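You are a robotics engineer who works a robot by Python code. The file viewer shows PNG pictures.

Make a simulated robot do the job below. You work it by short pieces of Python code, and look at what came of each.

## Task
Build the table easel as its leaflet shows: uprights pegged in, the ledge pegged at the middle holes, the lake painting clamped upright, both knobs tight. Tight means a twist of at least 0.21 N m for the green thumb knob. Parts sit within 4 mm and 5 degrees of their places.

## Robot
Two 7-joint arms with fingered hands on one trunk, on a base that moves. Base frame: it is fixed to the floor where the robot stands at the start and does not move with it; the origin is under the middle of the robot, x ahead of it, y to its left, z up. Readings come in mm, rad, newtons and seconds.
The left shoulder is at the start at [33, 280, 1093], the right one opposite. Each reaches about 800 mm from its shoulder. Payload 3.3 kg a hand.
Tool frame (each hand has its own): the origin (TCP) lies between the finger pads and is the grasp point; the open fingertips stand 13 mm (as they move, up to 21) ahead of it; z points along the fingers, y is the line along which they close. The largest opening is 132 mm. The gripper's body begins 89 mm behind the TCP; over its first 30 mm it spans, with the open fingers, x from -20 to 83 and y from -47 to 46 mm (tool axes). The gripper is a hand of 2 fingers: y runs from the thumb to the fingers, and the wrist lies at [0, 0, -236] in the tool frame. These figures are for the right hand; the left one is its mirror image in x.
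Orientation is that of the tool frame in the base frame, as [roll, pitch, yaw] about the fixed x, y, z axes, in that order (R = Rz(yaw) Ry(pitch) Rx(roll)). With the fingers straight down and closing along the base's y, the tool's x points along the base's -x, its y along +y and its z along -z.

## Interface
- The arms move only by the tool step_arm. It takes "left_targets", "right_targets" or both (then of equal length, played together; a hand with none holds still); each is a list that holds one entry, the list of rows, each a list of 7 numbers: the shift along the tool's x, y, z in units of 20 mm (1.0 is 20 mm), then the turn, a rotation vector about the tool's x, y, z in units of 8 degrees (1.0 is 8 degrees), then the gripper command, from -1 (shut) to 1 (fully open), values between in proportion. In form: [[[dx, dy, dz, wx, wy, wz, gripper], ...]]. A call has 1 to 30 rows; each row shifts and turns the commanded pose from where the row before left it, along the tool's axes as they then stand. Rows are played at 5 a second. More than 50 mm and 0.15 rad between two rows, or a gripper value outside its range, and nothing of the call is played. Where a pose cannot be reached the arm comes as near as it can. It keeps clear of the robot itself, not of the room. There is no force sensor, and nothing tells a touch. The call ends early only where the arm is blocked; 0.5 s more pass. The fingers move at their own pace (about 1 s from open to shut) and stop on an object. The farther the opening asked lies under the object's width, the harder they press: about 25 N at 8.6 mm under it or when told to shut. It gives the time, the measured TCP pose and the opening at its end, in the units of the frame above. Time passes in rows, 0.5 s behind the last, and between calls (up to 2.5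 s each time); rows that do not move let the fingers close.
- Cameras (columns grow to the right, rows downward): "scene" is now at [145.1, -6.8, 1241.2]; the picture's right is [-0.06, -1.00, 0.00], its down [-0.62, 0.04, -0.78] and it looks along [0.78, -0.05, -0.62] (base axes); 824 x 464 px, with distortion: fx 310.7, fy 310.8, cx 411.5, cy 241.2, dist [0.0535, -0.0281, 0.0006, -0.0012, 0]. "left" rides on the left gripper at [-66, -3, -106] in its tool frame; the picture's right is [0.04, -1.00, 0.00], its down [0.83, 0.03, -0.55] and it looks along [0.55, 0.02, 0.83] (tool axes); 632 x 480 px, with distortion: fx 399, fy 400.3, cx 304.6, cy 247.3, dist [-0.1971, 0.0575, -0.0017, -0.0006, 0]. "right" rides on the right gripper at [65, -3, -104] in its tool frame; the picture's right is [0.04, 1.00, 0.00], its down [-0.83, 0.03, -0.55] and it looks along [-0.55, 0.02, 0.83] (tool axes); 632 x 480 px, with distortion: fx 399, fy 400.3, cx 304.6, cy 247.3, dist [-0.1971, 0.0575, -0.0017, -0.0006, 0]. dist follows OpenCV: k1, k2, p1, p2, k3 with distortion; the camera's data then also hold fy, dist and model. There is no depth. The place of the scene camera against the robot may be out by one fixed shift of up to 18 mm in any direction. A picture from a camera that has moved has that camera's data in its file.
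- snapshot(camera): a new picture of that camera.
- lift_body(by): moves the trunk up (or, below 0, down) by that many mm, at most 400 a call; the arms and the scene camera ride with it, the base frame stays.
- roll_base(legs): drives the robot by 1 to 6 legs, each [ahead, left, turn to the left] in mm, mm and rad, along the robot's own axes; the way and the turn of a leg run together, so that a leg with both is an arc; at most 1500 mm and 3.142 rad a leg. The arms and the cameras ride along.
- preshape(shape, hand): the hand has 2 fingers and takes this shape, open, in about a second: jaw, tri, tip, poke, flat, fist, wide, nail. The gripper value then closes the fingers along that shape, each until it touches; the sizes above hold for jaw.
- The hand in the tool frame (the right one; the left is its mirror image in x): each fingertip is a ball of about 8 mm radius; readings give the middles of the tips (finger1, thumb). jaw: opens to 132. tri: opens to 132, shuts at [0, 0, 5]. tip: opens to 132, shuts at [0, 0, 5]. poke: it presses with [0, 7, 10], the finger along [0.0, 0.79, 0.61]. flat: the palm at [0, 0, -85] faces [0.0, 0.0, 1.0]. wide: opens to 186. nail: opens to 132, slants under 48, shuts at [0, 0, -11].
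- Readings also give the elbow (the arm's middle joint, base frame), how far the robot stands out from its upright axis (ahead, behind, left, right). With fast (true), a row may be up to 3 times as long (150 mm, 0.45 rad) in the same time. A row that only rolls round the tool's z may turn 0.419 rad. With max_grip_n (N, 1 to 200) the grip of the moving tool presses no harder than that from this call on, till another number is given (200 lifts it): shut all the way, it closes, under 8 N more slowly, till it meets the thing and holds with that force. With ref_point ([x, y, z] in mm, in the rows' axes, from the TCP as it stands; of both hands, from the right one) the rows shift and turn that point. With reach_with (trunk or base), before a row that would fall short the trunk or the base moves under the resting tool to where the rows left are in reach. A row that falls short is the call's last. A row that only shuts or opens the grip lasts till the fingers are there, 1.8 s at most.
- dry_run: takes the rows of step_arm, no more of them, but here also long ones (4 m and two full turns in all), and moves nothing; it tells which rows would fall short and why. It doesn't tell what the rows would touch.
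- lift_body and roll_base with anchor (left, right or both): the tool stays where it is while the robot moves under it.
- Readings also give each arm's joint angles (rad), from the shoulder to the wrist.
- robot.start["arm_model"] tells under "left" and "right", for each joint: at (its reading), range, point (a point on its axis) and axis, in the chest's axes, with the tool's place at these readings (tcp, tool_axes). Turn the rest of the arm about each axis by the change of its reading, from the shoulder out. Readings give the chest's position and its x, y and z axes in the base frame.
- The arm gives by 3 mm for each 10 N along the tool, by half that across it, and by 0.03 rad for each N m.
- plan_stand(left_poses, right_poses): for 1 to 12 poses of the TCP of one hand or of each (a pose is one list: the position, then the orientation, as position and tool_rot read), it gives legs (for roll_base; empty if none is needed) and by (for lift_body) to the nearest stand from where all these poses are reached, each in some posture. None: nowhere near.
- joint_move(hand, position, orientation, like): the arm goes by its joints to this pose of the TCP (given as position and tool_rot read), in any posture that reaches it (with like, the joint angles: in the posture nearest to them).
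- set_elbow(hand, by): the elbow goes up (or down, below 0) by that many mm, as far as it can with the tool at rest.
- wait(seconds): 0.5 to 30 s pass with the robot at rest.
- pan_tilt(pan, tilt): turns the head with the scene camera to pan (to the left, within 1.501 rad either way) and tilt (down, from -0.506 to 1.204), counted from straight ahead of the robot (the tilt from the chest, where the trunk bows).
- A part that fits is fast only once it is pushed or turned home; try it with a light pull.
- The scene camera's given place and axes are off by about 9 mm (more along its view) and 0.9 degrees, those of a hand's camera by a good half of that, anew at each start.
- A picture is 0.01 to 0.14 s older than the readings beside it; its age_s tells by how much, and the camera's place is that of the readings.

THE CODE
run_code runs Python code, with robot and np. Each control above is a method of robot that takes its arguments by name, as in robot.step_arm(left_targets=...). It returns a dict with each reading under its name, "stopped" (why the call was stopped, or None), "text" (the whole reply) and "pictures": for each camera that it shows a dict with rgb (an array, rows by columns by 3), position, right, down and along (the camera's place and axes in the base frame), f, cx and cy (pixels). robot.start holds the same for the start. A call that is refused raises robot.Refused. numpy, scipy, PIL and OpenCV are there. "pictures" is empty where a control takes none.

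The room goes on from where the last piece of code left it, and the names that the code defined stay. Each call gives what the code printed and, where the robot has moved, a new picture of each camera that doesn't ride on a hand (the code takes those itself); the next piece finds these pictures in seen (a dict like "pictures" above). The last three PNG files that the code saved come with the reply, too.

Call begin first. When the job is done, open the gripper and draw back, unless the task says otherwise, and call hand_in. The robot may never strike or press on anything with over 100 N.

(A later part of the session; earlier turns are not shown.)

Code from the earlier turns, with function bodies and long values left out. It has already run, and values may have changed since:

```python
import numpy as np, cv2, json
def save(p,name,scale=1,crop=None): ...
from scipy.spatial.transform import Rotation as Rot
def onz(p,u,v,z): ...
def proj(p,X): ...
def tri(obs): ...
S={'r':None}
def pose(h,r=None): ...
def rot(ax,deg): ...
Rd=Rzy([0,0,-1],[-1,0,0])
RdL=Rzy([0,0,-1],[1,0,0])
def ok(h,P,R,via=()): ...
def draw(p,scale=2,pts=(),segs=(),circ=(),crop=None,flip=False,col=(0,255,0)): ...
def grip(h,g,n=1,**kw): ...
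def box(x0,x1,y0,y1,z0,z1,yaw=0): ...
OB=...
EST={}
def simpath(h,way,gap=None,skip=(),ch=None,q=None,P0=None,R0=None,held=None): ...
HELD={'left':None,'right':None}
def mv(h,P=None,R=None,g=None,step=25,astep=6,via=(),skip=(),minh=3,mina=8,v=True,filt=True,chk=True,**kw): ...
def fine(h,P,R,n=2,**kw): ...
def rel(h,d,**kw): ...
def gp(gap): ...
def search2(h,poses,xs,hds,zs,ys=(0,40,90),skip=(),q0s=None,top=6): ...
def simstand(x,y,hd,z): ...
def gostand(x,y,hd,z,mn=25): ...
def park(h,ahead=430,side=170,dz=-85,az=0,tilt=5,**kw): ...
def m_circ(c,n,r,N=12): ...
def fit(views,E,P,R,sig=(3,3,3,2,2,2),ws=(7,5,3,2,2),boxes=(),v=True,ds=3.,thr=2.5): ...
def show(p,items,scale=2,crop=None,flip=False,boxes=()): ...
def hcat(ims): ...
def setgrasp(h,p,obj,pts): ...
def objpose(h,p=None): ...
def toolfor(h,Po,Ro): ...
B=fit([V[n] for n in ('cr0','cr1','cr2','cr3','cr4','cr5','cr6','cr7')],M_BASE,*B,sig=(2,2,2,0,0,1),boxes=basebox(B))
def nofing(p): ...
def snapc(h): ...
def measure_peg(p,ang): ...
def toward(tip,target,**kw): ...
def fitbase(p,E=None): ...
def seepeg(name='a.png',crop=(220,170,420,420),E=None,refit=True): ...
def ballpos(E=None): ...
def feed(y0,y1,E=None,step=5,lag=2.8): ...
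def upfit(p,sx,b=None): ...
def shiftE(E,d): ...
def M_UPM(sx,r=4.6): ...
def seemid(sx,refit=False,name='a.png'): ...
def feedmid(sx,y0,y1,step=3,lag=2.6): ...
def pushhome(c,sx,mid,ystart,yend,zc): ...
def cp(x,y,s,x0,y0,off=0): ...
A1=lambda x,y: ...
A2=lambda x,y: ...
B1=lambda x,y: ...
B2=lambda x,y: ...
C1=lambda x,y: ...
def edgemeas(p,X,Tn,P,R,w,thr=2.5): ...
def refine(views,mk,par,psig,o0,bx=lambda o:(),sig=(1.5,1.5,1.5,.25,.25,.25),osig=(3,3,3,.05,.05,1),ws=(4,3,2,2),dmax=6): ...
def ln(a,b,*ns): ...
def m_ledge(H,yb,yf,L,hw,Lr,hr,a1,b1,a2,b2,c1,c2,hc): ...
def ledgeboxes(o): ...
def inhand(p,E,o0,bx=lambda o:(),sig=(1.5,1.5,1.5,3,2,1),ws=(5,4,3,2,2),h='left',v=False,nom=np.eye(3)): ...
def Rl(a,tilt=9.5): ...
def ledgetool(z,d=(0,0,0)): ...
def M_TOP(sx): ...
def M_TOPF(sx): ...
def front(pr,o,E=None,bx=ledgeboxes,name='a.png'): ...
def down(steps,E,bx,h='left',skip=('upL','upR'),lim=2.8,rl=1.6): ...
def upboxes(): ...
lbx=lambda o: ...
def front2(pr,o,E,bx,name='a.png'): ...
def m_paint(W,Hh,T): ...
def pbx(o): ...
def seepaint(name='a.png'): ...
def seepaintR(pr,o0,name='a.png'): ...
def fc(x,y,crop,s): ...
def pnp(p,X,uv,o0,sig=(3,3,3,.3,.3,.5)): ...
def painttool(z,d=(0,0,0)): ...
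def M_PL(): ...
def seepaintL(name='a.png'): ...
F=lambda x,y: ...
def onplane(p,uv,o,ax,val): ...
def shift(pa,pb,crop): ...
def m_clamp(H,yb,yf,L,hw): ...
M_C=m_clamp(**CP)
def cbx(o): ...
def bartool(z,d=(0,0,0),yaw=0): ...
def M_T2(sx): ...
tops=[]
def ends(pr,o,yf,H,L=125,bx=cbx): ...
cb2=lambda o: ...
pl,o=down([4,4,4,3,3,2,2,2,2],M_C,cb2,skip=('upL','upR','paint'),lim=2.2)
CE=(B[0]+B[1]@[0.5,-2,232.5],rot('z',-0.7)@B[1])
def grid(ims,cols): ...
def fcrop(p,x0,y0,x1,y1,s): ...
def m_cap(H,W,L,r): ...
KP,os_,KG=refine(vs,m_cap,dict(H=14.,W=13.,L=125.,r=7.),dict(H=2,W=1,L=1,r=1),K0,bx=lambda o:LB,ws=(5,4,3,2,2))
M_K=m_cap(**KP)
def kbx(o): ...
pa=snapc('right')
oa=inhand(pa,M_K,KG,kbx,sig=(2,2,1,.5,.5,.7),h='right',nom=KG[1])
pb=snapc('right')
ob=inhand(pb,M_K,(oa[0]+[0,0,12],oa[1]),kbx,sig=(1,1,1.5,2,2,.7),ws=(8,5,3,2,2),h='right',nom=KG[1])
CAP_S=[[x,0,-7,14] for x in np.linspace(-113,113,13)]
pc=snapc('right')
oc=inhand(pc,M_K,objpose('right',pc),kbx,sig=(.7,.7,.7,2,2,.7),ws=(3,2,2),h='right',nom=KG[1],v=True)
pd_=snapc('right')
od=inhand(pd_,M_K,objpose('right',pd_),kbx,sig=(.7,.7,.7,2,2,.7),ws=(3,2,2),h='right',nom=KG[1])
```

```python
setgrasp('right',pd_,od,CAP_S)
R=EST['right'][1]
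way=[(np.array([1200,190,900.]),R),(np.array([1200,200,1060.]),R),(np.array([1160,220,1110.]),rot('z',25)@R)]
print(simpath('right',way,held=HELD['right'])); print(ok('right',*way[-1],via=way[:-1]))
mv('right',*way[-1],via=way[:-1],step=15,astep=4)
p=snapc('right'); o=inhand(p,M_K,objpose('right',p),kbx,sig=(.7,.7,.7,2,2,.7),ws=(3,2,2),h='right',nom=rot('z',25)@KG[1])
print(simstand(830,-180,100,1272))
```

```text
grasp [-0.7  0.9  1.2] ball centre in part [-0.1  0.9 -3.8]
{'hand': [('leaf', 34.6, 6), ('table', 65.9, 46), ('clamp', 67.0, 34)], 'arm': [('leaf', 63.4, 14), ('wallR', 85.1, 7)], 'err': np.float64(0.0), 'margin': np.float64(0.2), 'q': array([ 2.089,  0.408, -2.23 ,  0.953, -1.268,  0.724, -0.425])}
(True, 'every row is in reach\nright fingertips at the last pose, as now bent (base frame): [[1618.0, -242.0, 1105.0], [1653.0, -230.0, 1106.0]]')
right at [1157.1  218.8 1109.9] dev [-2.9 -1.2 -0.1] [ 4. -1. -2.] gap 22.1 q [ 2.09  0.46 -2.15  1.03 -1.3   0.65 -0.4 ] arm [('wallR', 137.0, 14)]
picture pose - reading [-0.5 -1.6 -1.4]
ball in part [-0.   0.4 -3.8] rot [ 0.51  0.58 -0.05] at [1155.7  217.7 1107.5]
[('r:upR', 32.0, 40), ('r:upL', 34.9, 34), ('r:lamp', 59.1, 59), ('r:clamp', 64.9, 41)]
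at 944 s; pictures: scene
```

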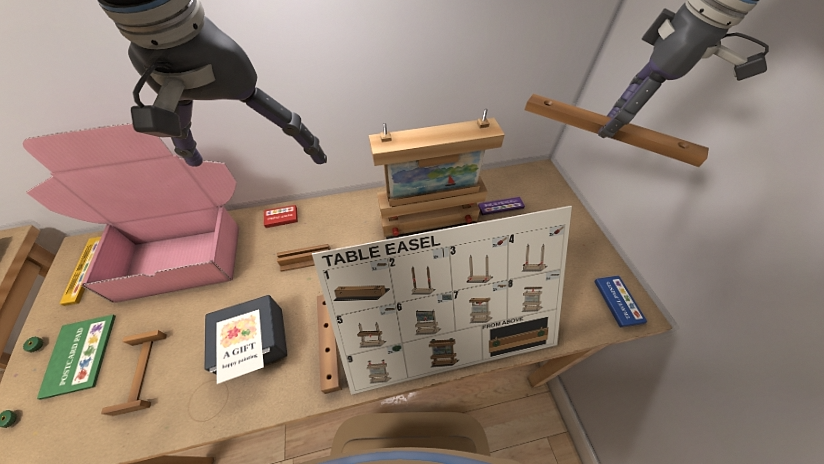

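```python
mv('right',[1165,185,1115],None,step=15)
gostand(830,-180,100,1272)
p=snapc('right'); o=inhand(p,M_K,objpose('right',p),kbx,sig=(.7,.7,.7,2,2,.7),ws=(3,2,2),h='right',nom=rot('z',47)@KG[1]); setgrasp('right',p,o,CAP_S)
RB=rot('z',-0.7)@B[1]
def captool(z,d=(0,0,0),yaw=0):
    Rb=rot('z',yaw)@RB; return toolfor('right',B[0]+Rb@(np.array([0.5,-2,z])+d),Rb)
Pt,Rt=captool(305,(70,-45,0)); print(ok('right',*captool(258),via=[(Pt,Rt),captool(290)]))
fine('right',Pt,Rt,n=1,step=15,astep=4)
p=snapc('right'); o=inhand(p,M_K,objpose('right',p),kbx,sig=(.7,.7,.7,2,2,.7),ws=(3,2,2),h='right',nom=RB)
save(show(p,[(M_K,*o),(M_T2(-1),*tops[0]),(M_T2(1),*tops[1]),(M_C,*CE)],2,boxes=kbx(o)),'a.png')
```

```text
right at [1164.8  183.7 1114.8] dev [-0.2 -1.3 -0.2] [-1.  1.  5.] gap 21.8 q [ 2.15  0.61 -2.08  1.26 -1.34  0.56 -0.34] arm [('wallR', 107.7, 7)]
[('r:upR', 37.3, 38), ('r:upL', 43.2, 34), ('r:lamp', 68.0, 59), ('r:clamp', 70.0, 41)]
base (array([ 832.496, -181.   ]), np.float64(100.08665428019017)) chest [ 831.403 -172.913 1271.5  ]
L [ 590.476  203.548 1145.4  ] R [1070.252  358.92  1114.7  ]
picture pose - reading [ 0.6 -0.3 -1.3]
ball in part [-0.   0.4 -3.9] rot [0.26 0.59 0.37] at [1069.8  358.6 1112.4]
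grasp [-0.7  0.4  1.2] ball centre in part [-0.   0.4 -3.9]
(True, 'every row is in reach\nright fingertips at the last pose, as now bent (base frame): [[1491.0, -19.0, 1046.0], [1507.0, 13.0, 1046.0]]')
right at [1009.3  326.3 1098.3] dev [ 1.4 -2.   0.1] [-1.  1.  0.] gap 21.8 q [ 2.13  0.51 -2.09  1.38 -1.24  0.61 -0.5 ] arm [('lamp', 93.6, 12)]
picture pose - reading [-1.   1.2 -0.3]
ball in part [-0.1  0.4 -3.8] rot [-0.71  0.15  0.11] at [1007.5  327.1 1096.9]
at 951 s; pictures: scene, a.png
```

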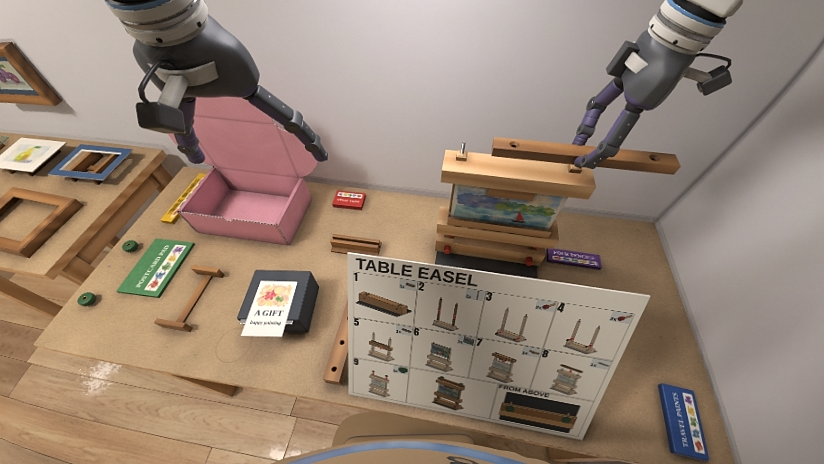

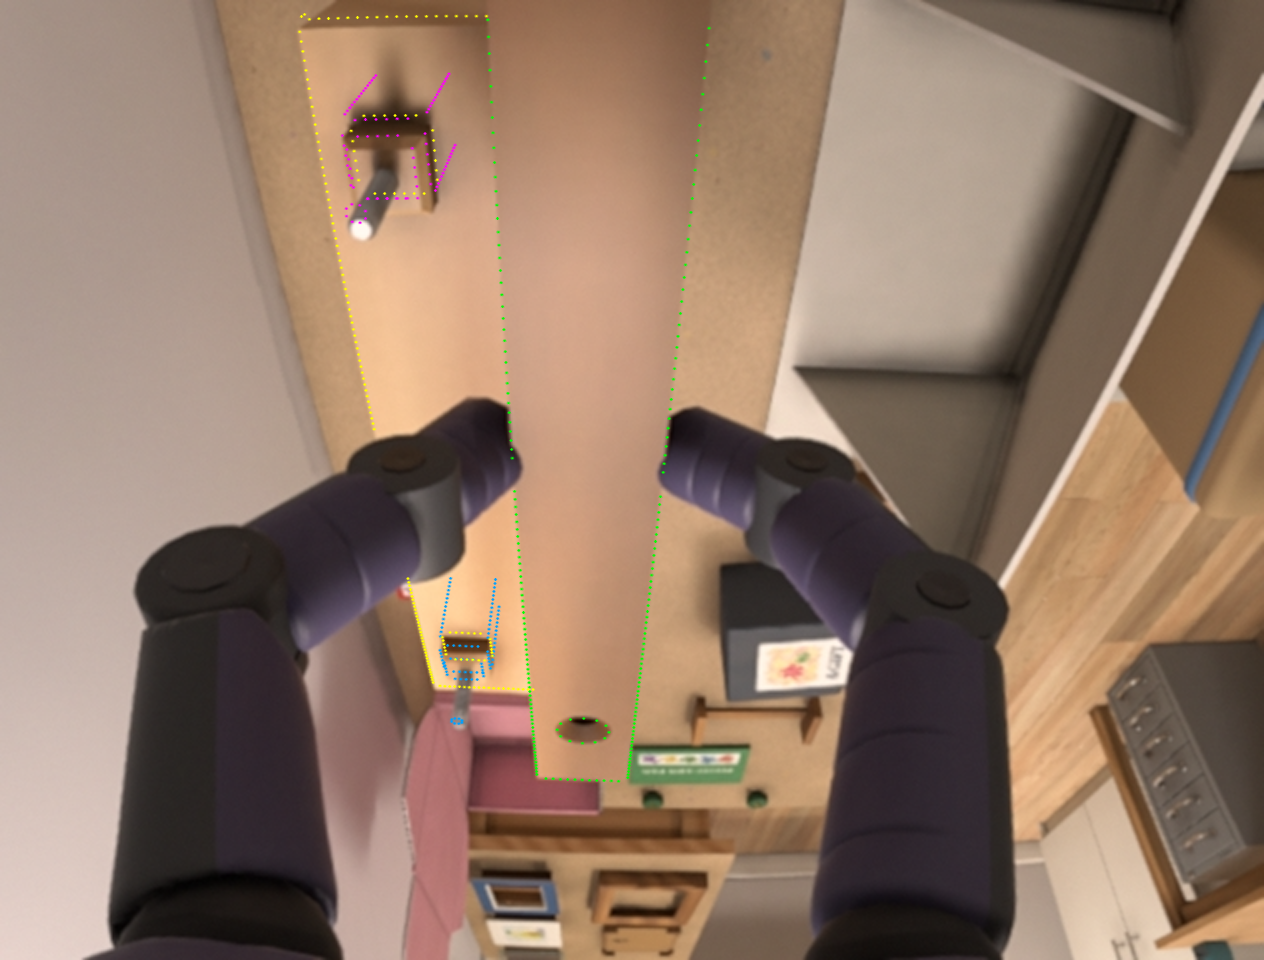

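```python
sR=onz(p,361/2-.25,229/2-.25,1058); sL=onz(p,459/2-.25,723/2-.25,1058); print(sL,sR,np.linalg.norm(sR-sL))
ps1=p
Pt,Rt=captool(335); mv('right',Pt,Rt,step=12)
Rv=rot('z',-10)@rot('x',52)@RdL; Pv=np.array([900,215,1062.])
s=simpath('left',[(Pv+[0,0,40],Rv),(Pv,Rv)]); print(s,ok('left',Pv,Rv,via=[(Pv+[0,0,40],Rv)]))
mv('left',Pv,Rv,via=[(Pv+[0,0,40],Rv)],minh=15)
pl=snapc('left'); o=objpose('right',pl)
save(show(pl,[(M_K,*o),(M_C,*CE)],3,flip=True,crop=(100,140,520,400),boxes=kbx(o)),'a.png')
```

```text
[ 842.985  375.611 1058.   ] [1031.424  371.702 1058.   ] 188.4801196148912
right at [ 938.9  373.8 1129.1] dev [-0.1 -1.   0.9] [-1.  1.  2.] gap 21.8 q [ 2.09  0.08 -2.34  0.79 -1.23  0.98 -0.64] arm [('lamp', 49.8, 12)]
{'hand': [('leaf', 58.3, 3), ('clamp', 103.3, 9), ('gusR', 114.7, 3)], 'arm': [('lamp', 146.8, 13), ('leaf', 185.1, 14)], 'err': np.float64(19.9), 'margin': np.float64(0.0), 'q': array([ 1.717, -0.401, -1.651,  1.659, -1.466, -0.775,  1.689])} (False, "left hand would fall short: row 5, 6, 7 (row 5: the arm would meet the robot's body; short by 51.0 mm and 0.14 rad; the last pose is in reach with the trunk moved by 100.0 mm; with reach_with the robot looks for a place from which the rows are in reach)\nleft fingertips at the last pose, as now bent (base frame): [[1459.0, -171.0, 1058.0], [1337.0, -86.0, 1059.0]]")
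!! ["left hand out of reach, approached as far as the arm can: row 9 (row 9: the arm would meet the robot's body; short by 11.0 mm and 0.035 rad)"]
left P [ 795.2  210.2 1114.1] z [ 0.056  0.61  -0.791] y [ 0.998 -0.055  0.028] gap 130.6 q [2.3, -0.213, -1.82, 1.906, -1.159, -0.099, 1.936] elb [ 603.   20. 1452.]
Traceback (most recent call last):
  File "code203", line 6, in <module>
    mv('left',Pv,Rv,via=[(Pv+[0,0,40],Rv)],minh=15)
    ~~^^^^^^^^^^^^^^^^^^^^^^^^^^^^^^^^^^^^^^^^^^^^^
  File "code31", line 38, in mv
    reset(h); status(h); raise Exception('move fell short')
                         ^^^^^^^^^^^^^^^^^^^^^^^^^^^^^^^^^^
Exception: move fell short
at 957 s; pictures: scene
```

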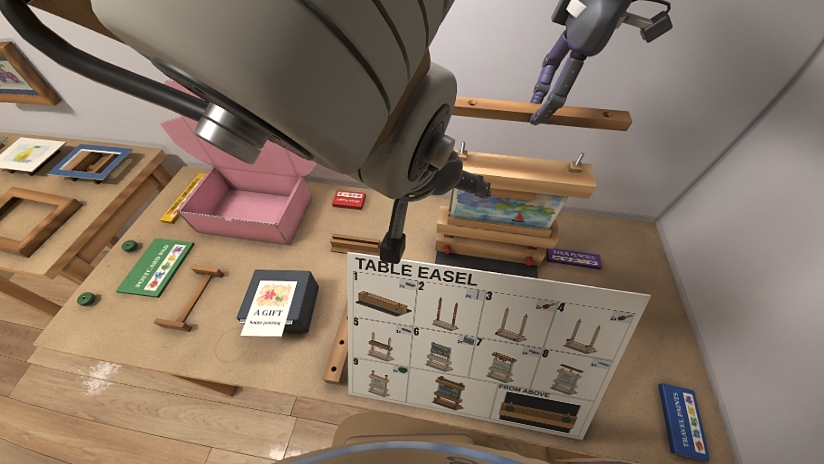

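```python
def mvs(h,P,R,via=(),**kw):
    k=ok(h,P,R,via=via)
    if not k[0]: raise Exception('dry run: '+k[1][:200])
    return mv(h,P,R,via=via,**kw)
Rv=rot('z',-38)@rot('x',52)@RdL; Pv=np.array([795,240,1058.])
print(simpath('left',[(Pv,Rv)]))
mvs('left',Pv,Rv,minh=15)
pl=snapc('left'); o=objpose('right',pl)
save(show(pl,[(M_K,*o),(M_C,*CE)],3,flip=True,crop=(100,140,520,400),boxes=kbx(o)),'a.png')
```

```text
{'hand': [('leaf', 50.0, 2), ('clamp', 85.1, 9), ('gusL', 111.3, 30)], 'arm': [('leaf', 158.9, 14), ('lamp', 209.2, 7)], 'err': np.float64(0.0), 'margin': np.float64(0.23), 'q': array([ 1.946,  0.203, -2.095,  2.069, -0.437, -0.612,  0.81 ])}
left at [ 793.2  239.6 1060.1] dev [-1.8 -0.4  2.1] [3. 3. 2.] gap 130.6 q [ 1.95  0.21 -2.08  2.09 -0.47 -0.63  0.83] arm [('leaf', 164.0, 14)]
picture pose - reading [-1.  -1.4 -0.3]
at 959 s; pictures: scene, a.png
```

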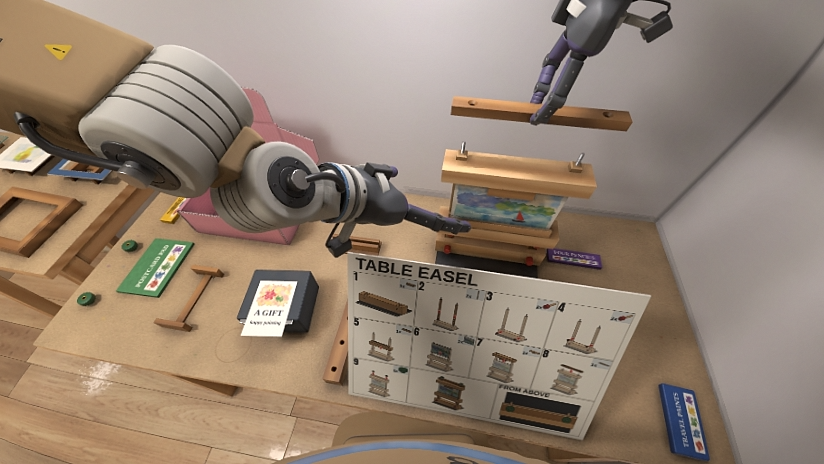

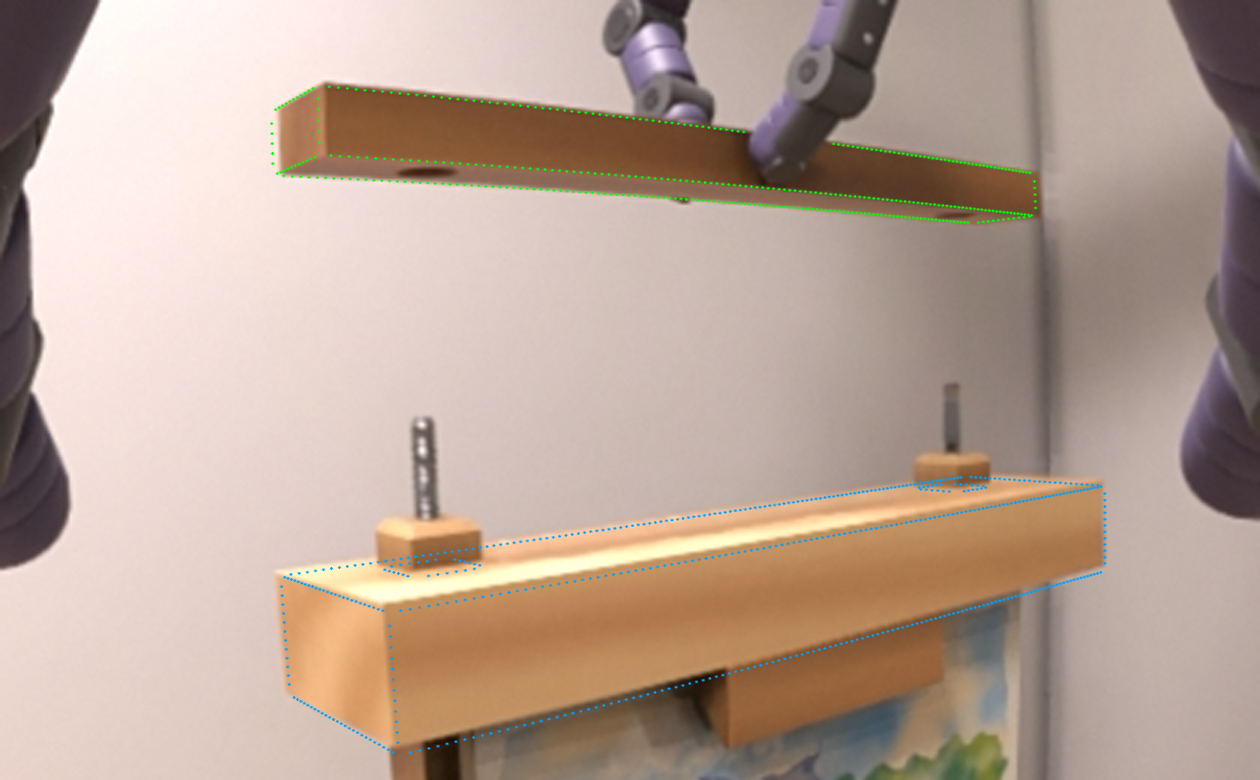

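```python
cr2=(100,140,520,400)
SL,r1=tri([(pl,*fc(422,419,cr2,3)),(ps1,459/2-.25,723/2-.25)]); SR,r2=tri([(pl,*fc(951,384,cr2,3)),(ps1,361/2-.25,229/2-.25)]); print(SL,r1,SR,r2,np.linalg.norm(SR-SL))
mid=(sL+sR)/2; yaw=np.degrees(np.arctan2(*(sR-sL)[[1,0]])); print(mid,yaw)
def captool(z,d=(0,0,0)): return toolfor('right',np.r_[mid[:2],z]+d,rot('z',yaw))
setgrasp('right',p,inhand(p,M_K,objpose('right',p),kbx,sig=(.7,.7,.7,2,2,.7),ws=(3,2,2),h='right',nom=RB),CAP_S)
Pt,Rt=captool(1058+14+7); fine('right',Pt,Rt,n=2,step=10,skip=['upL','upR'])
pr=snapc('right'); o=inhand(pr,M_K,objpose('right',pr),kbx,sig=(.7,.7,.7,2,2,.7),ws=(3,2,2),h='right',nom=rot('z',yaw))
pl=snapc('left'); EK=M_K+m_circ([-95,0,-14],[0,0,-1],6.7)+m_circ([95,0,-14],[0,0,-1],6.7)
ol=fit([nofing(pl)],M_K,*o,sig=(2,2,2,1,1,.5),ws=(5,3,2),boxes=kbx(o))
cr3=(100,140,520,400); segs=[[ol[0]+ol[1]@[x,0,z] for z in (0,-40)] for x in (-95,95)]
save(draw(pl,3,flip=True,crop=cr3,segs=segs),'a.png')
```

```text
[ 842.407  375.802 1058.123] [0.4, 0.4] [1031.889  371.284 1058.537] [0.3, 0.3] 189.53653845306744
[ 937.204  373.657 1058.   ] -1.1884001779252975
ball in part [-0.1  0.4 -3.8] rot [-0.71  0.15  0.11] at [1007.5  327.1 1096.9]
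grasp [-0.6  0.3  1.2] ball centre in part [-0.1  0.4 -3.8]
right at [ 937.9  373.5 1079.9] dev [-0.1 -0.5 -0.2] [-8.  3.  0.] gap 21.6 q [ 2.    0.17 -2.2   0.9  -1.2   0.78 -0.58] arm [('lamp', 88.6, 12)]
picture pose - reading [ 0.4  2.1 -0.2]
ball in part [-0.5  0.7 -3.7] rot [-0.01  0.44 -0.19] at [ 937.9  374.9 1078.5]
picture pose - reading [-0.9 -1.5 -0.3]
fit P [ 936.45  369.75 1079.66] d [-1.47 -5.11  1.17] rot [ 0.13 -0.22  0.66] n 176 med 0.28 sd [0.73 1.02 0.14 0.61 0.05 0.3 ]
at 962 s; pictures: scene, a.png
```

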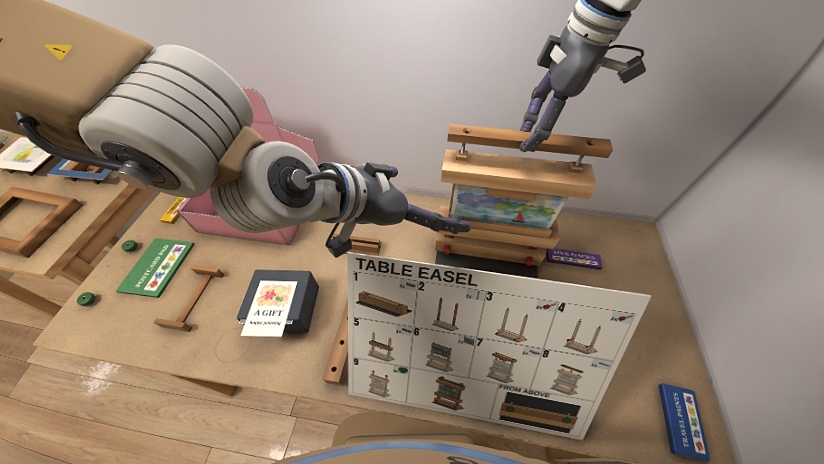

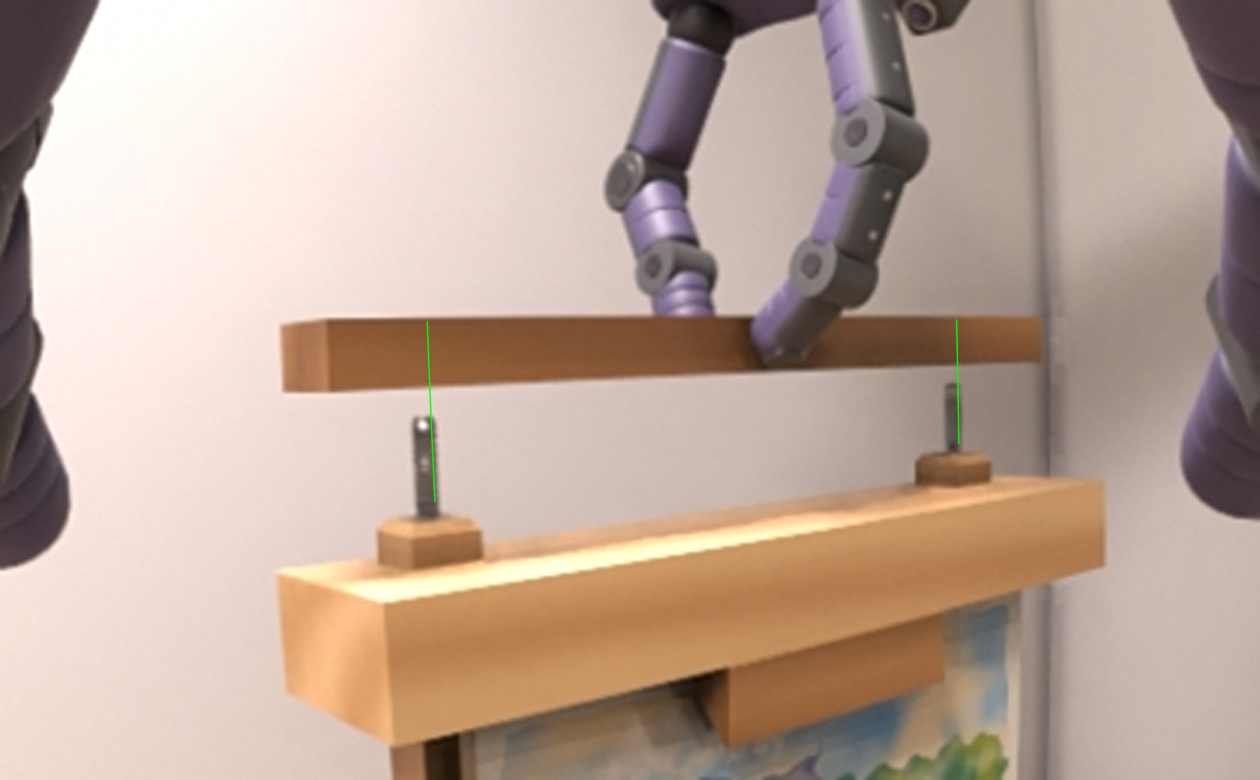

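```python
setgrasp('right',pr,o,CAP_S)
rel('right',[-1.4,0.2,0],filt=False,chk=False,v=False)
def down2(steps,E,bx,h,lim=2.8,rl=1.8):
    for dz in steps:
        d=rel(h,[0,0,-dz],step=min(dz,4),filt=False,chk=False,v=False)
        p=snapc(h); o0=objpose(h,p); o=fit([nofing(p)],E,*o0,sig=(.7,.7,.7,2,2,.7),ws=(4,3,2,2),boxes=bx(o0),v=False)
        dr=np.degrees(Rot.from_matrix(o[1]@o0[1].T).as_rotvec()); dp=o[0]-o0[0]
        print('at',o[0].round(1),'| dev',d.round(1),'slip',dp.round(1),dr.round(1),'gap',S['r'][h+'_finger_gap'])
        if d[2]>lim or abs(dr[1])>rl or dp[2]>1.5: print('STOP'); break
    return p,o
pr,o=down2([4,2.5,2.5,2.5,2.5,2.5],M_K,kbx,'right')
pl=snapc('left'); save(hcat([draw(pl,2.2,flip=True,crop=cr3),show(pr,[(M_K,*o)],1.2)]),'a.png')
```

```text
grasp [-0.2  0.7  1.3] ball centre in part [-0.5  0.7 -3.7]
picture pose - reading [0.3 1.7 0.2]
at [ 938.1  374.6 1073.2] | dev [ 1.2 -0.4 -1.7] slip [ 0.3 -0.  -0. ] [ 0.2  0.1 -0. ] gap 21.6
at [ 935.8  374.3 1071. ] | dev [-1.   0.7 -0.5] slip [ 0.3 -0.  -0. ] [0.2 0.1 0. ] gap 21.6
picture pose - reading [ 1.1  0.3 -1.8]
at [ 937.   373.8 1067.9] | dev [-0.5  0.1 -0. ] slip [ 0.2 -0.  -0. ] [0.2 0.1 0. ] gap 21.6
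picture pose - reading [-0.1 -1.  -0.5]
at [ 935.3  373.2 1066.3] | dev [-1.   0.9 -0.5] slip [ 0.3 -0.   0. ] [0.2 0.  0. ] gap 21.6
picture pose - reading [ 0.1  1.3 -2. ]
at [ 936.2  374.9 1062.8] | dev [-0.4  0.3 -0. ] slip [ 0.3 -0.   0. ] [0.2 0.1 0. ] gap 21.6
picture pose - reading [ 1.1  1.2 -1.2]
at [ 937.5  374.6 1060.8] | dev [ 0.1 -0.  -0.6] slip [0.1 0.  0.4] [ 0.2 -0.2  0. ] gap 21.6
picture pose - reading [-0.9 -1.5 -0.3]
at 966 s; pictures: scene, a.png
```

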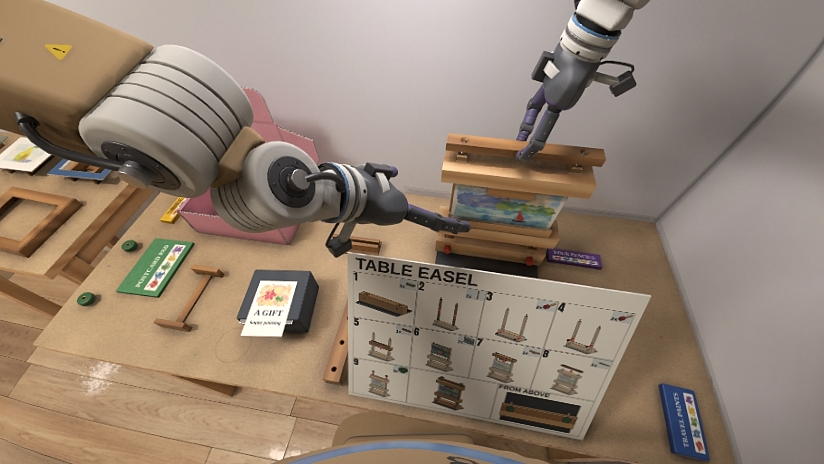

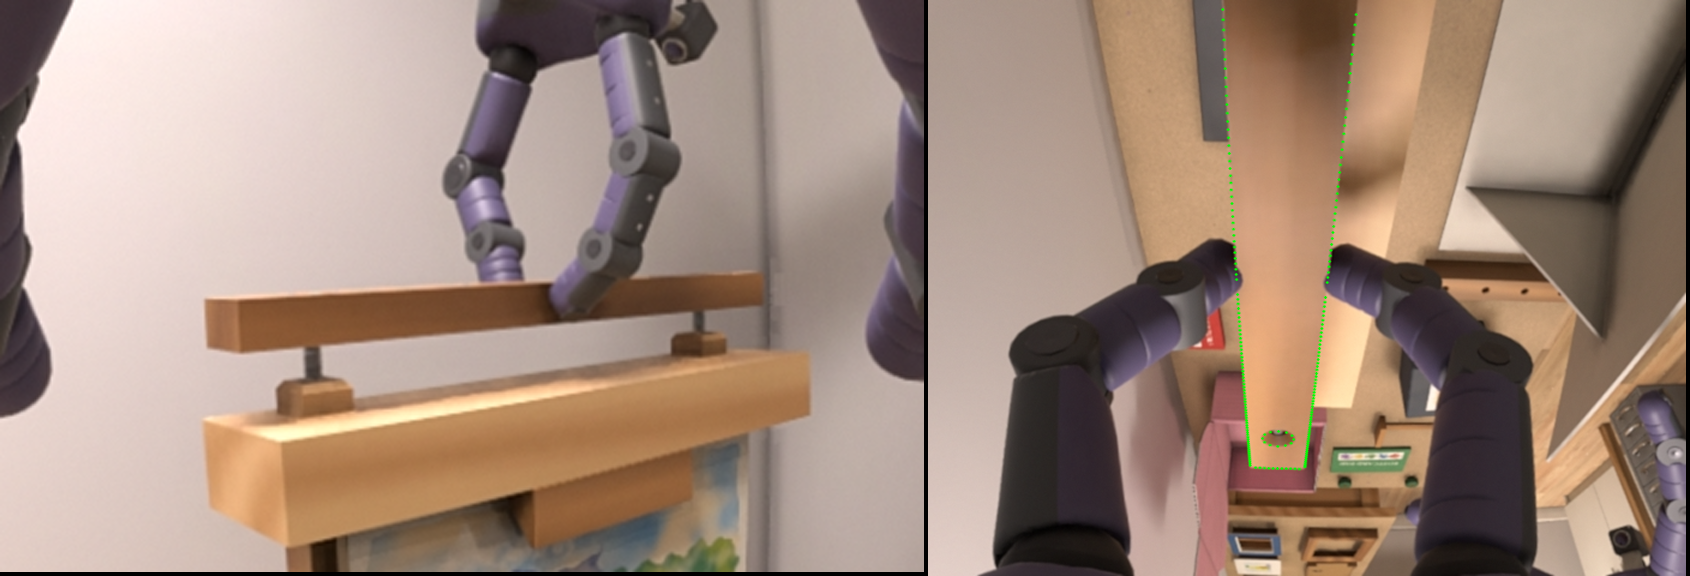

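```python
pr,o=down2([3,3,3,2,2,1.5],M_K,kbx,'right',lim=1.8)
pl=snapc('left'); save(hcat([draw(pl,2.2,flip=True,crop=cr3),show(pr,[(M_K,*o)],1.2)]),'a.png')
```

```text
picture pose - reading [ 0.5  0.6 -2.7]
at [ 936.5  375.2 1056.6] | dev [-0.4  1.3 -0. ] slip [ 0.2 -0.   0.1] [ 0.2  0.  -0. ] gap 21.6
picture pose - reading [0.9 0.2 1.2]
at [ 937.8  374.4 1057.6] | dev [ 0.2  0.7 -1.7] slip [0.5 0.2 1.8] [ 0.2 -0.8  0.1] gap 21.6
STOP
picture pose - reading [-1.1 -1.4 -0.3]
at 967 s; pictures: scene, a.png
```

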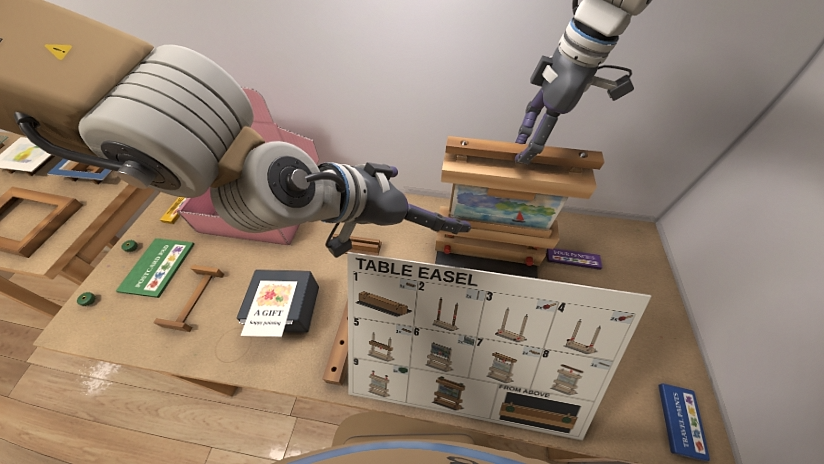

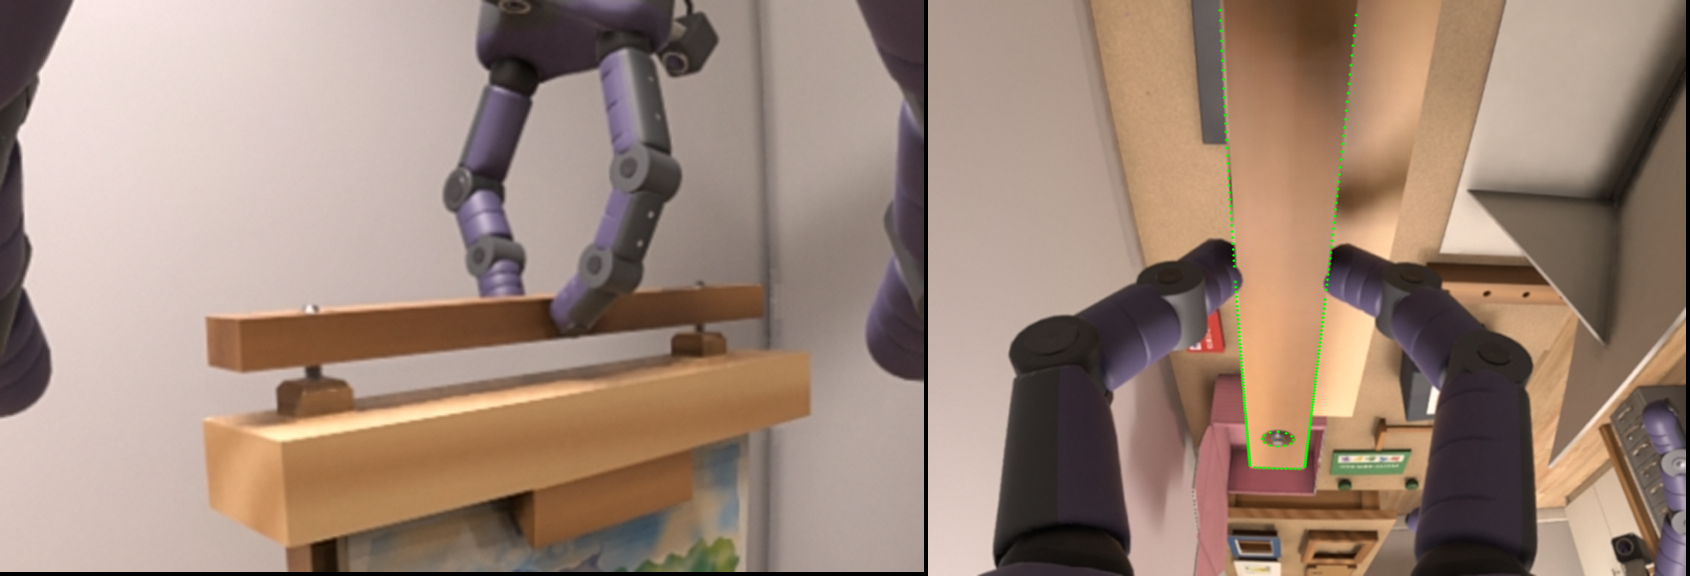

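```python
for dz in (2.5,2,1.5,1.5):
    d=rel('right',[0,0,-dz],step=2,filt=False,chk=False,v=False); print(pose('right')[0].round(1),d.round(1),S['r']['right_finger_gap'])
    if d[2]>1.8: break
pl=snapc('left'); pr=snapc('right'); save(hcat([draw(pl,2.2,flip=True,crop=cr3),draw(pr,1.2)]),'a.png')
```

```text
[ 936.9  373.8 1054.4] [ 0.3 -0.3 -0.6] 21.6
[ 936.6  373.6 1050.3] [-0.1 -0.4 -2.7] 21.6
[ 936.   375.2 1052. ] [-0.6  1.2  0.5] 21.6
[ 935.8  374.8 1051.7] [-0.8  0.8  1.7] 21.7
picture pose - reading [-0.9 -1.4 -0.3]
picture pose - reading [ 0.9  0.8 -3. ]
at 970 s; pictures: scene, a.png
```

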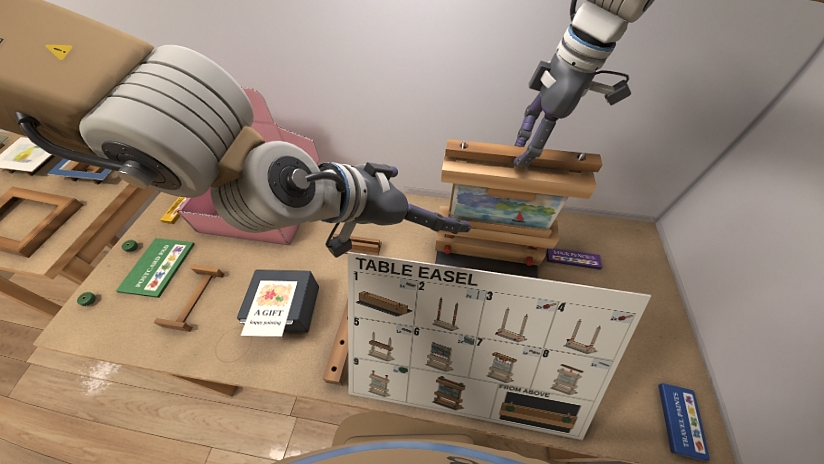

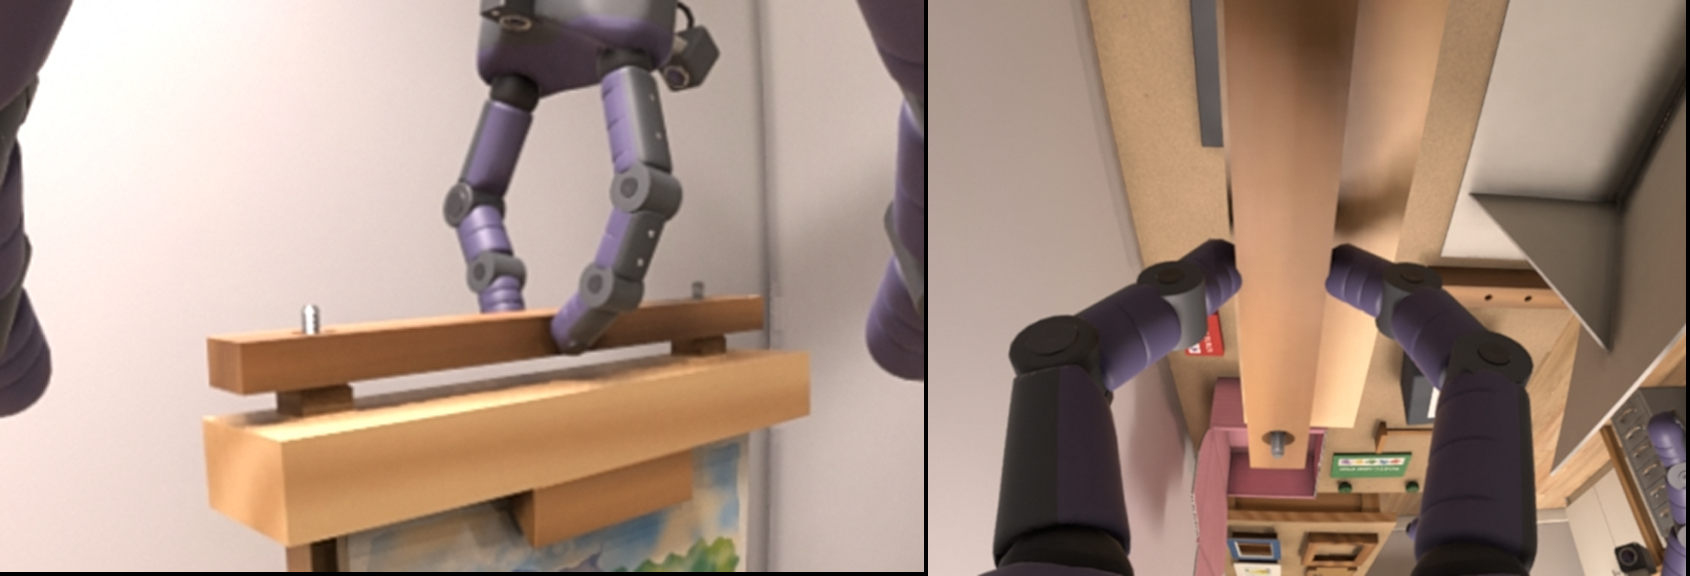

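```python
rel('right',[0,0,1.5],filt=False,chk=False,v=False)
print(grip('right',gp(42))); HELD['right']=None
KE=(np.array([937.2,373.7,1050.3]),rot('z',yaw)); OB['cap']=(KE[0]-[0,0,7],KE[1],np.array([125.,13,7]))
rel('right',[0,0,50],step=10,minh=-5)
pl=snapc('left'); save(draw(pl,3,flip=True,crop=cr3),'a.png')
grip('right',1)
mvs('right',[1030,290,1130],rot('z',50)@rot('x',10)@Rd)
park('right',side=170,ahead=420,dz=-120,az=0,tilt=10)
park('left',side=170,ahead=420,dz=-130,az=0,tilt=10)
for st_ in (SL,SR):
    ps=[(np.r_[st_[:2],z],RdL) for z in (1062,1100)]
    a=search2('left',ps,[st_[0]+d for d in (-120,-60,0,60,120)],[45,55,65,75],[1300,1340,1380,1420],ys=(0,),q0s=[[1.7,.3,-2.0,1.0,-1.2,.5,1.0]],top=6); print()
```

```text
43.0
right at [ 936.6  374.3 1100.2] dev [-0.   0.3 -1.3] [-2.  3. -1.] gap 43.0 q [ 2.04  0.13 -2.24  0.85 -1.22  0.84 -0.61] arm [('lamp', 71.9, 12)]
picture pose - reading [-1.  -1.5 -0.3]
right at [1028.9  290.  1128.5] dev [-1.1  0.  -1.5] [-2. -0. -6.] gap 131.7 q [ 2.32  0.63 -2.1   1.74 -1.24  0.5   0.39] arm [('wallR', 96.1, 7)]
right at [ 927.4  262.1 1153.1] dev [ 1.3 -0.1  0.9] [-3.  1. 10.] gap 131.7 q [ 2.36  0.29 -2.    1.72 -1.24  0.54  1.38] arm [('lamp', 90.5, 13)]
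left at [ 590.4  204.  1139.8] dev [-1.   1.3 -1.3] [ 1. -2. -2.] gap 130.6 q [ 2.38  0.28 -2.07  1.76 -1.15  0.52  1.44] arm [('lamp', 144.6, 13)]
41.9 (np.float64(842.4065505488092), -195, 65, 1420) 0.21 44.8 [ 1.58  0.02 -2.25  0.54 -1.19  0.57  1.06] [ 1.67  0.05 -2.21  0.61 -1.26  0.57  1.06]
39.2 (np.float64(962.4065505488092), -184, 75, 1420) 0.24 39.2 [ 1.62  0.14 -2.2   0.73 -1.16  0.48  0.93] [ 1.7   0.17 -2.18  0.79 -1.23  0.5   0.93]
34.0 (np.float64(962.4065505488092), -184, 75, 1380) 0.17 46.5 [ 1.71  0.17 -2.17  0.8  -1.23  0.5   0.93] [ 1.79  0.17 -2.17  0.81 -1.3   0.54  0.92]
31.5 (np.float64(782.4065505488092), -201, 55, 1420) 0.18 31.5 [ 1.6   0.2  -2.11  0.71 -1.22  0.41  1.19] [ 1.68  0.22 -2.09  0.77 -1.29  0.43  1.19]
28.2 (np.float64(842.4065505488092), -195, 65, 1380) 0.14 52.3 [ 1.68  0.06 -2.2   0.63 -1.26  0.56  1.06] [ 1.76  0.06 -2.21  0.64 -1.32  0.61  1.04]
26.6 (np.float64(902.4065505488092), -195, 65, 1420) 0.2 26.6 [ 1.63  0.32 -2.08  0.93 -1.2   0.33  1.09] [ 1.72  0.34 -2.07  0.98 -1.27  0.36  1.1 ]

29.7 (np.float64(971.8887806378928), -201, 55, 1420) 0.17 29.7 [ 1.6   0.22 -2.08  0.77 -1.23  0.38  1.21] [ 1.69  0.24 -2.07  0.82 -1.29  0.4   1.22]
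20.3 (np.float64(971.8887806378928), -201, 55, 1380) 0.1 40.5 [ 1.69  0.25 -2.06  0.83 -1.3   0.4   1.22] [ 1.77  0.25 -2.06  0.84 -1.36  0.44  1.21]
17.5 (np.float64(911.8887806378928), -203, 45, 1420) 0.14 17.5 [ 1.6   0.38 -2.    0.88 -1.26  0.29  1.33] [ 1.68  0.39 -1.99  0.93 -1.33  0.31  1.33]
12.9 (np.float64(911.8887806378928), -203, 45, 1380) 0.06 32.7 [ 1.69  0.4  -1.99  0.93 -1.33  0.31  1.34] [ 1.77  0.4  -1.99  0.95 -1.4   0.35  1.33]
7.3 (np.float64(971.8887806378928), -203, 45, 1420) 0.11 7.3 [ 1.61  0.64 -1.92  1.22 -1.28  0.14  1.38] [ 1.7   0.65 -1.91  1.26 -1.35  0.18  1.4 ]
7.2 (np.float64(971.8887806378928), -203, 45, 1380) 0.04 24.7 [ 1.71  0.65 -1.91  1.27 -1.36  0.18  1.4 ] [ 1.79  0.65 -1.91  1.28 -1.43  0.22  1.4 ]
at 982 s; pictures: scene, a.png
```

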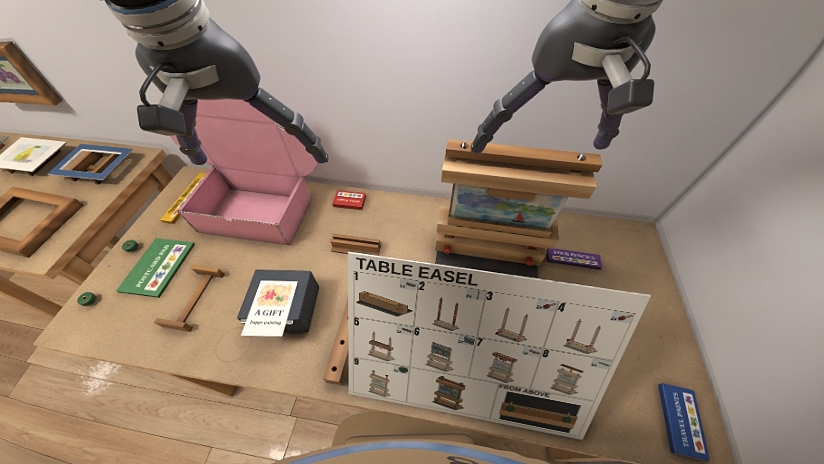

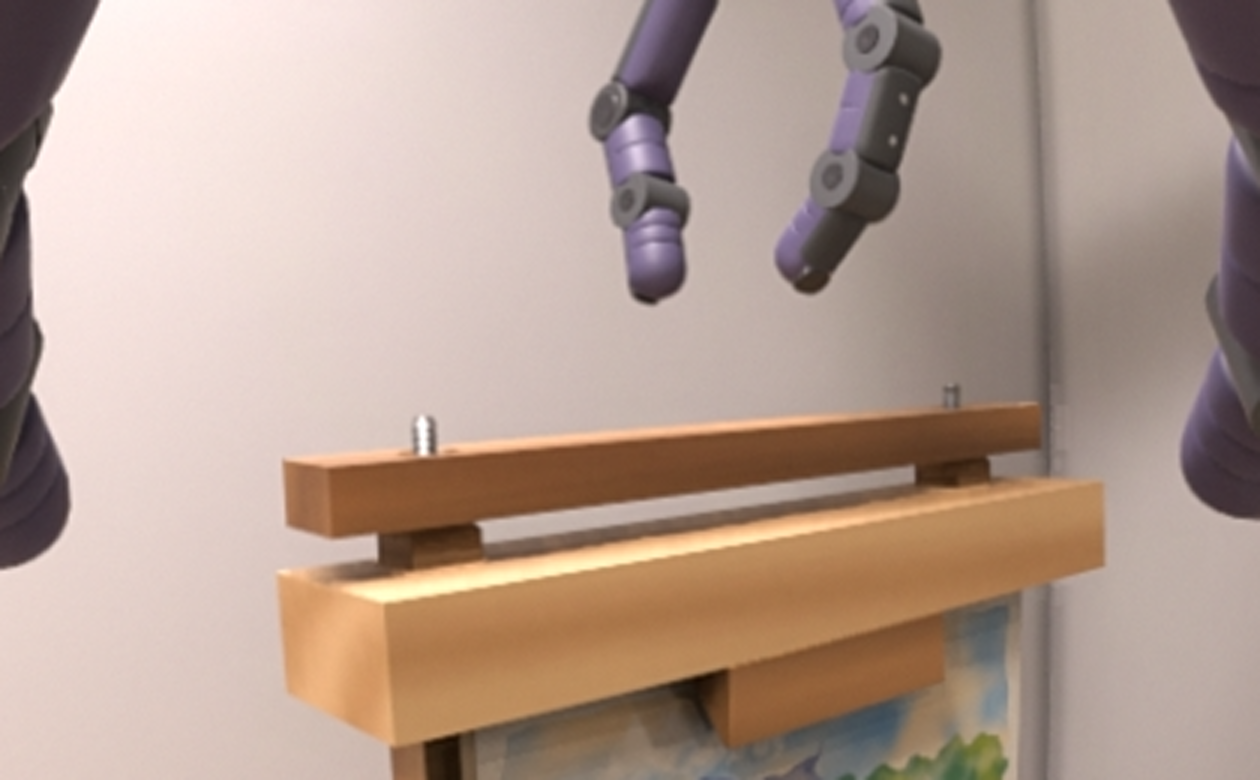

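```python
OB['upL']=box(833,852,366,386,791,1036); OB['upR']=box(1022,1042,362,382,791,1036)
OB['studL']=box(839,846,372,379,1036,1059); OB['studR']=box(1028,1035,368,375,1036,1059)
ps=[(np.array([67,113,754.]),RdL),(np.array([67,113,860.]),RdL),(np.array([69,256,754.]),RdL),(np.array([69,256,860.]),RdL)]
a=search2('left',ps,[400,440,480],[80,90,100],[1150,1200,1250],ys=(0,40),q0s=[[1.5,.5,-2.1,1.5,-1.0,0,1.0]],top=6)
print({k:(OB[k][0].round(0),OB[k][2].round(0)) for k in ('table2','lamp')})
```

```text
69.6 (400, -200, 90, 1250) 0.35 149.1 [ 1.4   0.76 -2.19  1.73 -0.85 -0.24  0.92] [ 1.68  0.87 -2.11  2.02 -1.12 -0.14  1.09] [ 1.37  0.38 -2.2   0.89 -0.88  0.25  0.67] [ 1.65  0.52 -2.14  1.23 -1.07  0.22  0.76]
68.0 (440, -200, 90, 1250) 0.34 149.1 [ 1.41  0.86 -2.21  1.7  -0.81 -0.2   0.8 ] [ 1.71  0.99 -2.15  1.98 -1.1  -0.11  0.94] [ 1.36  0.43 -2.23  0.84 -0.85  0.3   0.59] [ 1.66  0.58 -2.18  1.19 -1.05  0.26  0.66]
67.1 (440, -160, 90, 1250) 0.34 149.1 [ 1.4   0.94 -2.23  1.85 -0.8  -0.31  0.82] [ 1.71  1.07 -2.17  2.14 -1.12 -0.2   1.  ] [ 1.41  0.59 -2.2   1.17 -0.84  0.12  0.68] [ 1.69  0.71 -2.16  1.46 -1.06  0.13  0.76]
65.2 (400, -217, 80, 1250) 0.33 149.1 [ 1.38  0.99 -2.21  1.85 -0.8  -0.31  0.95] [ 1.7   1.13 -2.15  2.15 -1.14 -0.21  1.13] [ 1.4   0.67 -2.19  1.15 -0.83  0.13  0.76] [ 1.68  0.8  -2.15  1.44 -1.07  0.13  0.82]
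65.1 (400, -160, 90, 1250) 0.33 149.1 [ 1.38  0.83 -2.2   1.89 -0.84 -0.36  0.97] [ 1.68  0.94 -2.13  2.19 -1.14 -0.23  1.18] [ 1.4   0.52 -2.17  1.21 -0.87  0.08  0.77] [ 1.67  0.64 -2.12  1.5  -1.08  0.1   0.87]
64.6 (440, -217, 80, 1250) 0.32 149.1 [ 1.39  1.1  -2.24  1.81 -0.76 -0.27  0.81] [ 1.74  1.26 -2.18  2.1  -1.14 -0.18  0.95] [ 1.39  0.73 -2.21  1.11 -0.81  0.18  0.67] [ 1.7   0.88 -2.18  1.4  -1.06  0.16  0.71]
{'table2': (array([-610.,  359.,  730.]), array([590., 189.,  30.])), 'lamp': (array([ 750.,  424., 1555.]), array([210., 124.,  45.]))}
at 982 s; pictures: none, as the robot has not moved
```

```python
gostand(420,-210,90,1250)
NV=[]
for P,R in (([67,113,860],RdL),([67,95,790],rot('x',30)@RdL),([67,118,785],rot('x',-15)@RdL),([67,113,780],RdL)):
    try: mvs('left',P,R); NV.append(snapc('left'))
    except Exception as e: print(e)
def kcrop(p,X,w=60,s=6,flip=True,**kw):
    uv=proj(p,X)[0]; return draw(p,s,flip=flip,crop=(uv[0]-w,uv[1]-w,uv[0]+w,uv[1]+w),**kw)
save(grid([kcrop(p,[67,113,748],s=5) for p in NV],2),'a.png')
```

```text
[('r:lamp', 93.3, 47), ('r:leaf', 119.7, 9), ('r:cap', 124.5, 9), ('r:studR', 127.1, 9)]
base (array([ 426.196, -209.777]), np.float64(90.00259708588767)) chest [ 427.024 -201.794 1252.1  ]
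L [ 255.855  211.086 1119.3  ] R [ 598.966  211.877 1131.5  ]
left at [ 68.  116.2 857.9] dev [ 1.   3.2 -2.1] [-4. -4.  1.] gap 130.6 q [ 1.69  0.95 -2.12  1.98 -1.12 -0.12  0.99] arm [('table2', 303.3, 14)]
left at [ 65.1  92.8 789.4] dev [-1.9 -2.2 -0.6] [-6.  7.  2.] gap 130.6 q [ 1.06  1.24 -2.15  2.18  0.04 -0.9   0.15] arm [('table', 208.1, 14)]
left at [ 67.5 118.5 786.8] dev [0.5 0.5 1.8] [ 5. -4.  1.] gap 130.6 q [ 1.42  0.7  -2.03  1.42 -1.17  0.13  0.74] arm [('pink', 209.9, 14)]
picture pose - reading [ 0.  -0.1 -1.5]
left at [ 66.5 113.  780.7] dev [-0.5  0.   0.7] [ 4.  5. -5.] gap 130.6 q [ 1.38  0.9  -2.01  1.79 -1.   -0.25  0.84] arm [('table', 229.6, 14)]
picture pose - reading [ 0.4 -1.3 -1.8]
at 995 s; pictures: scene, a.png
```

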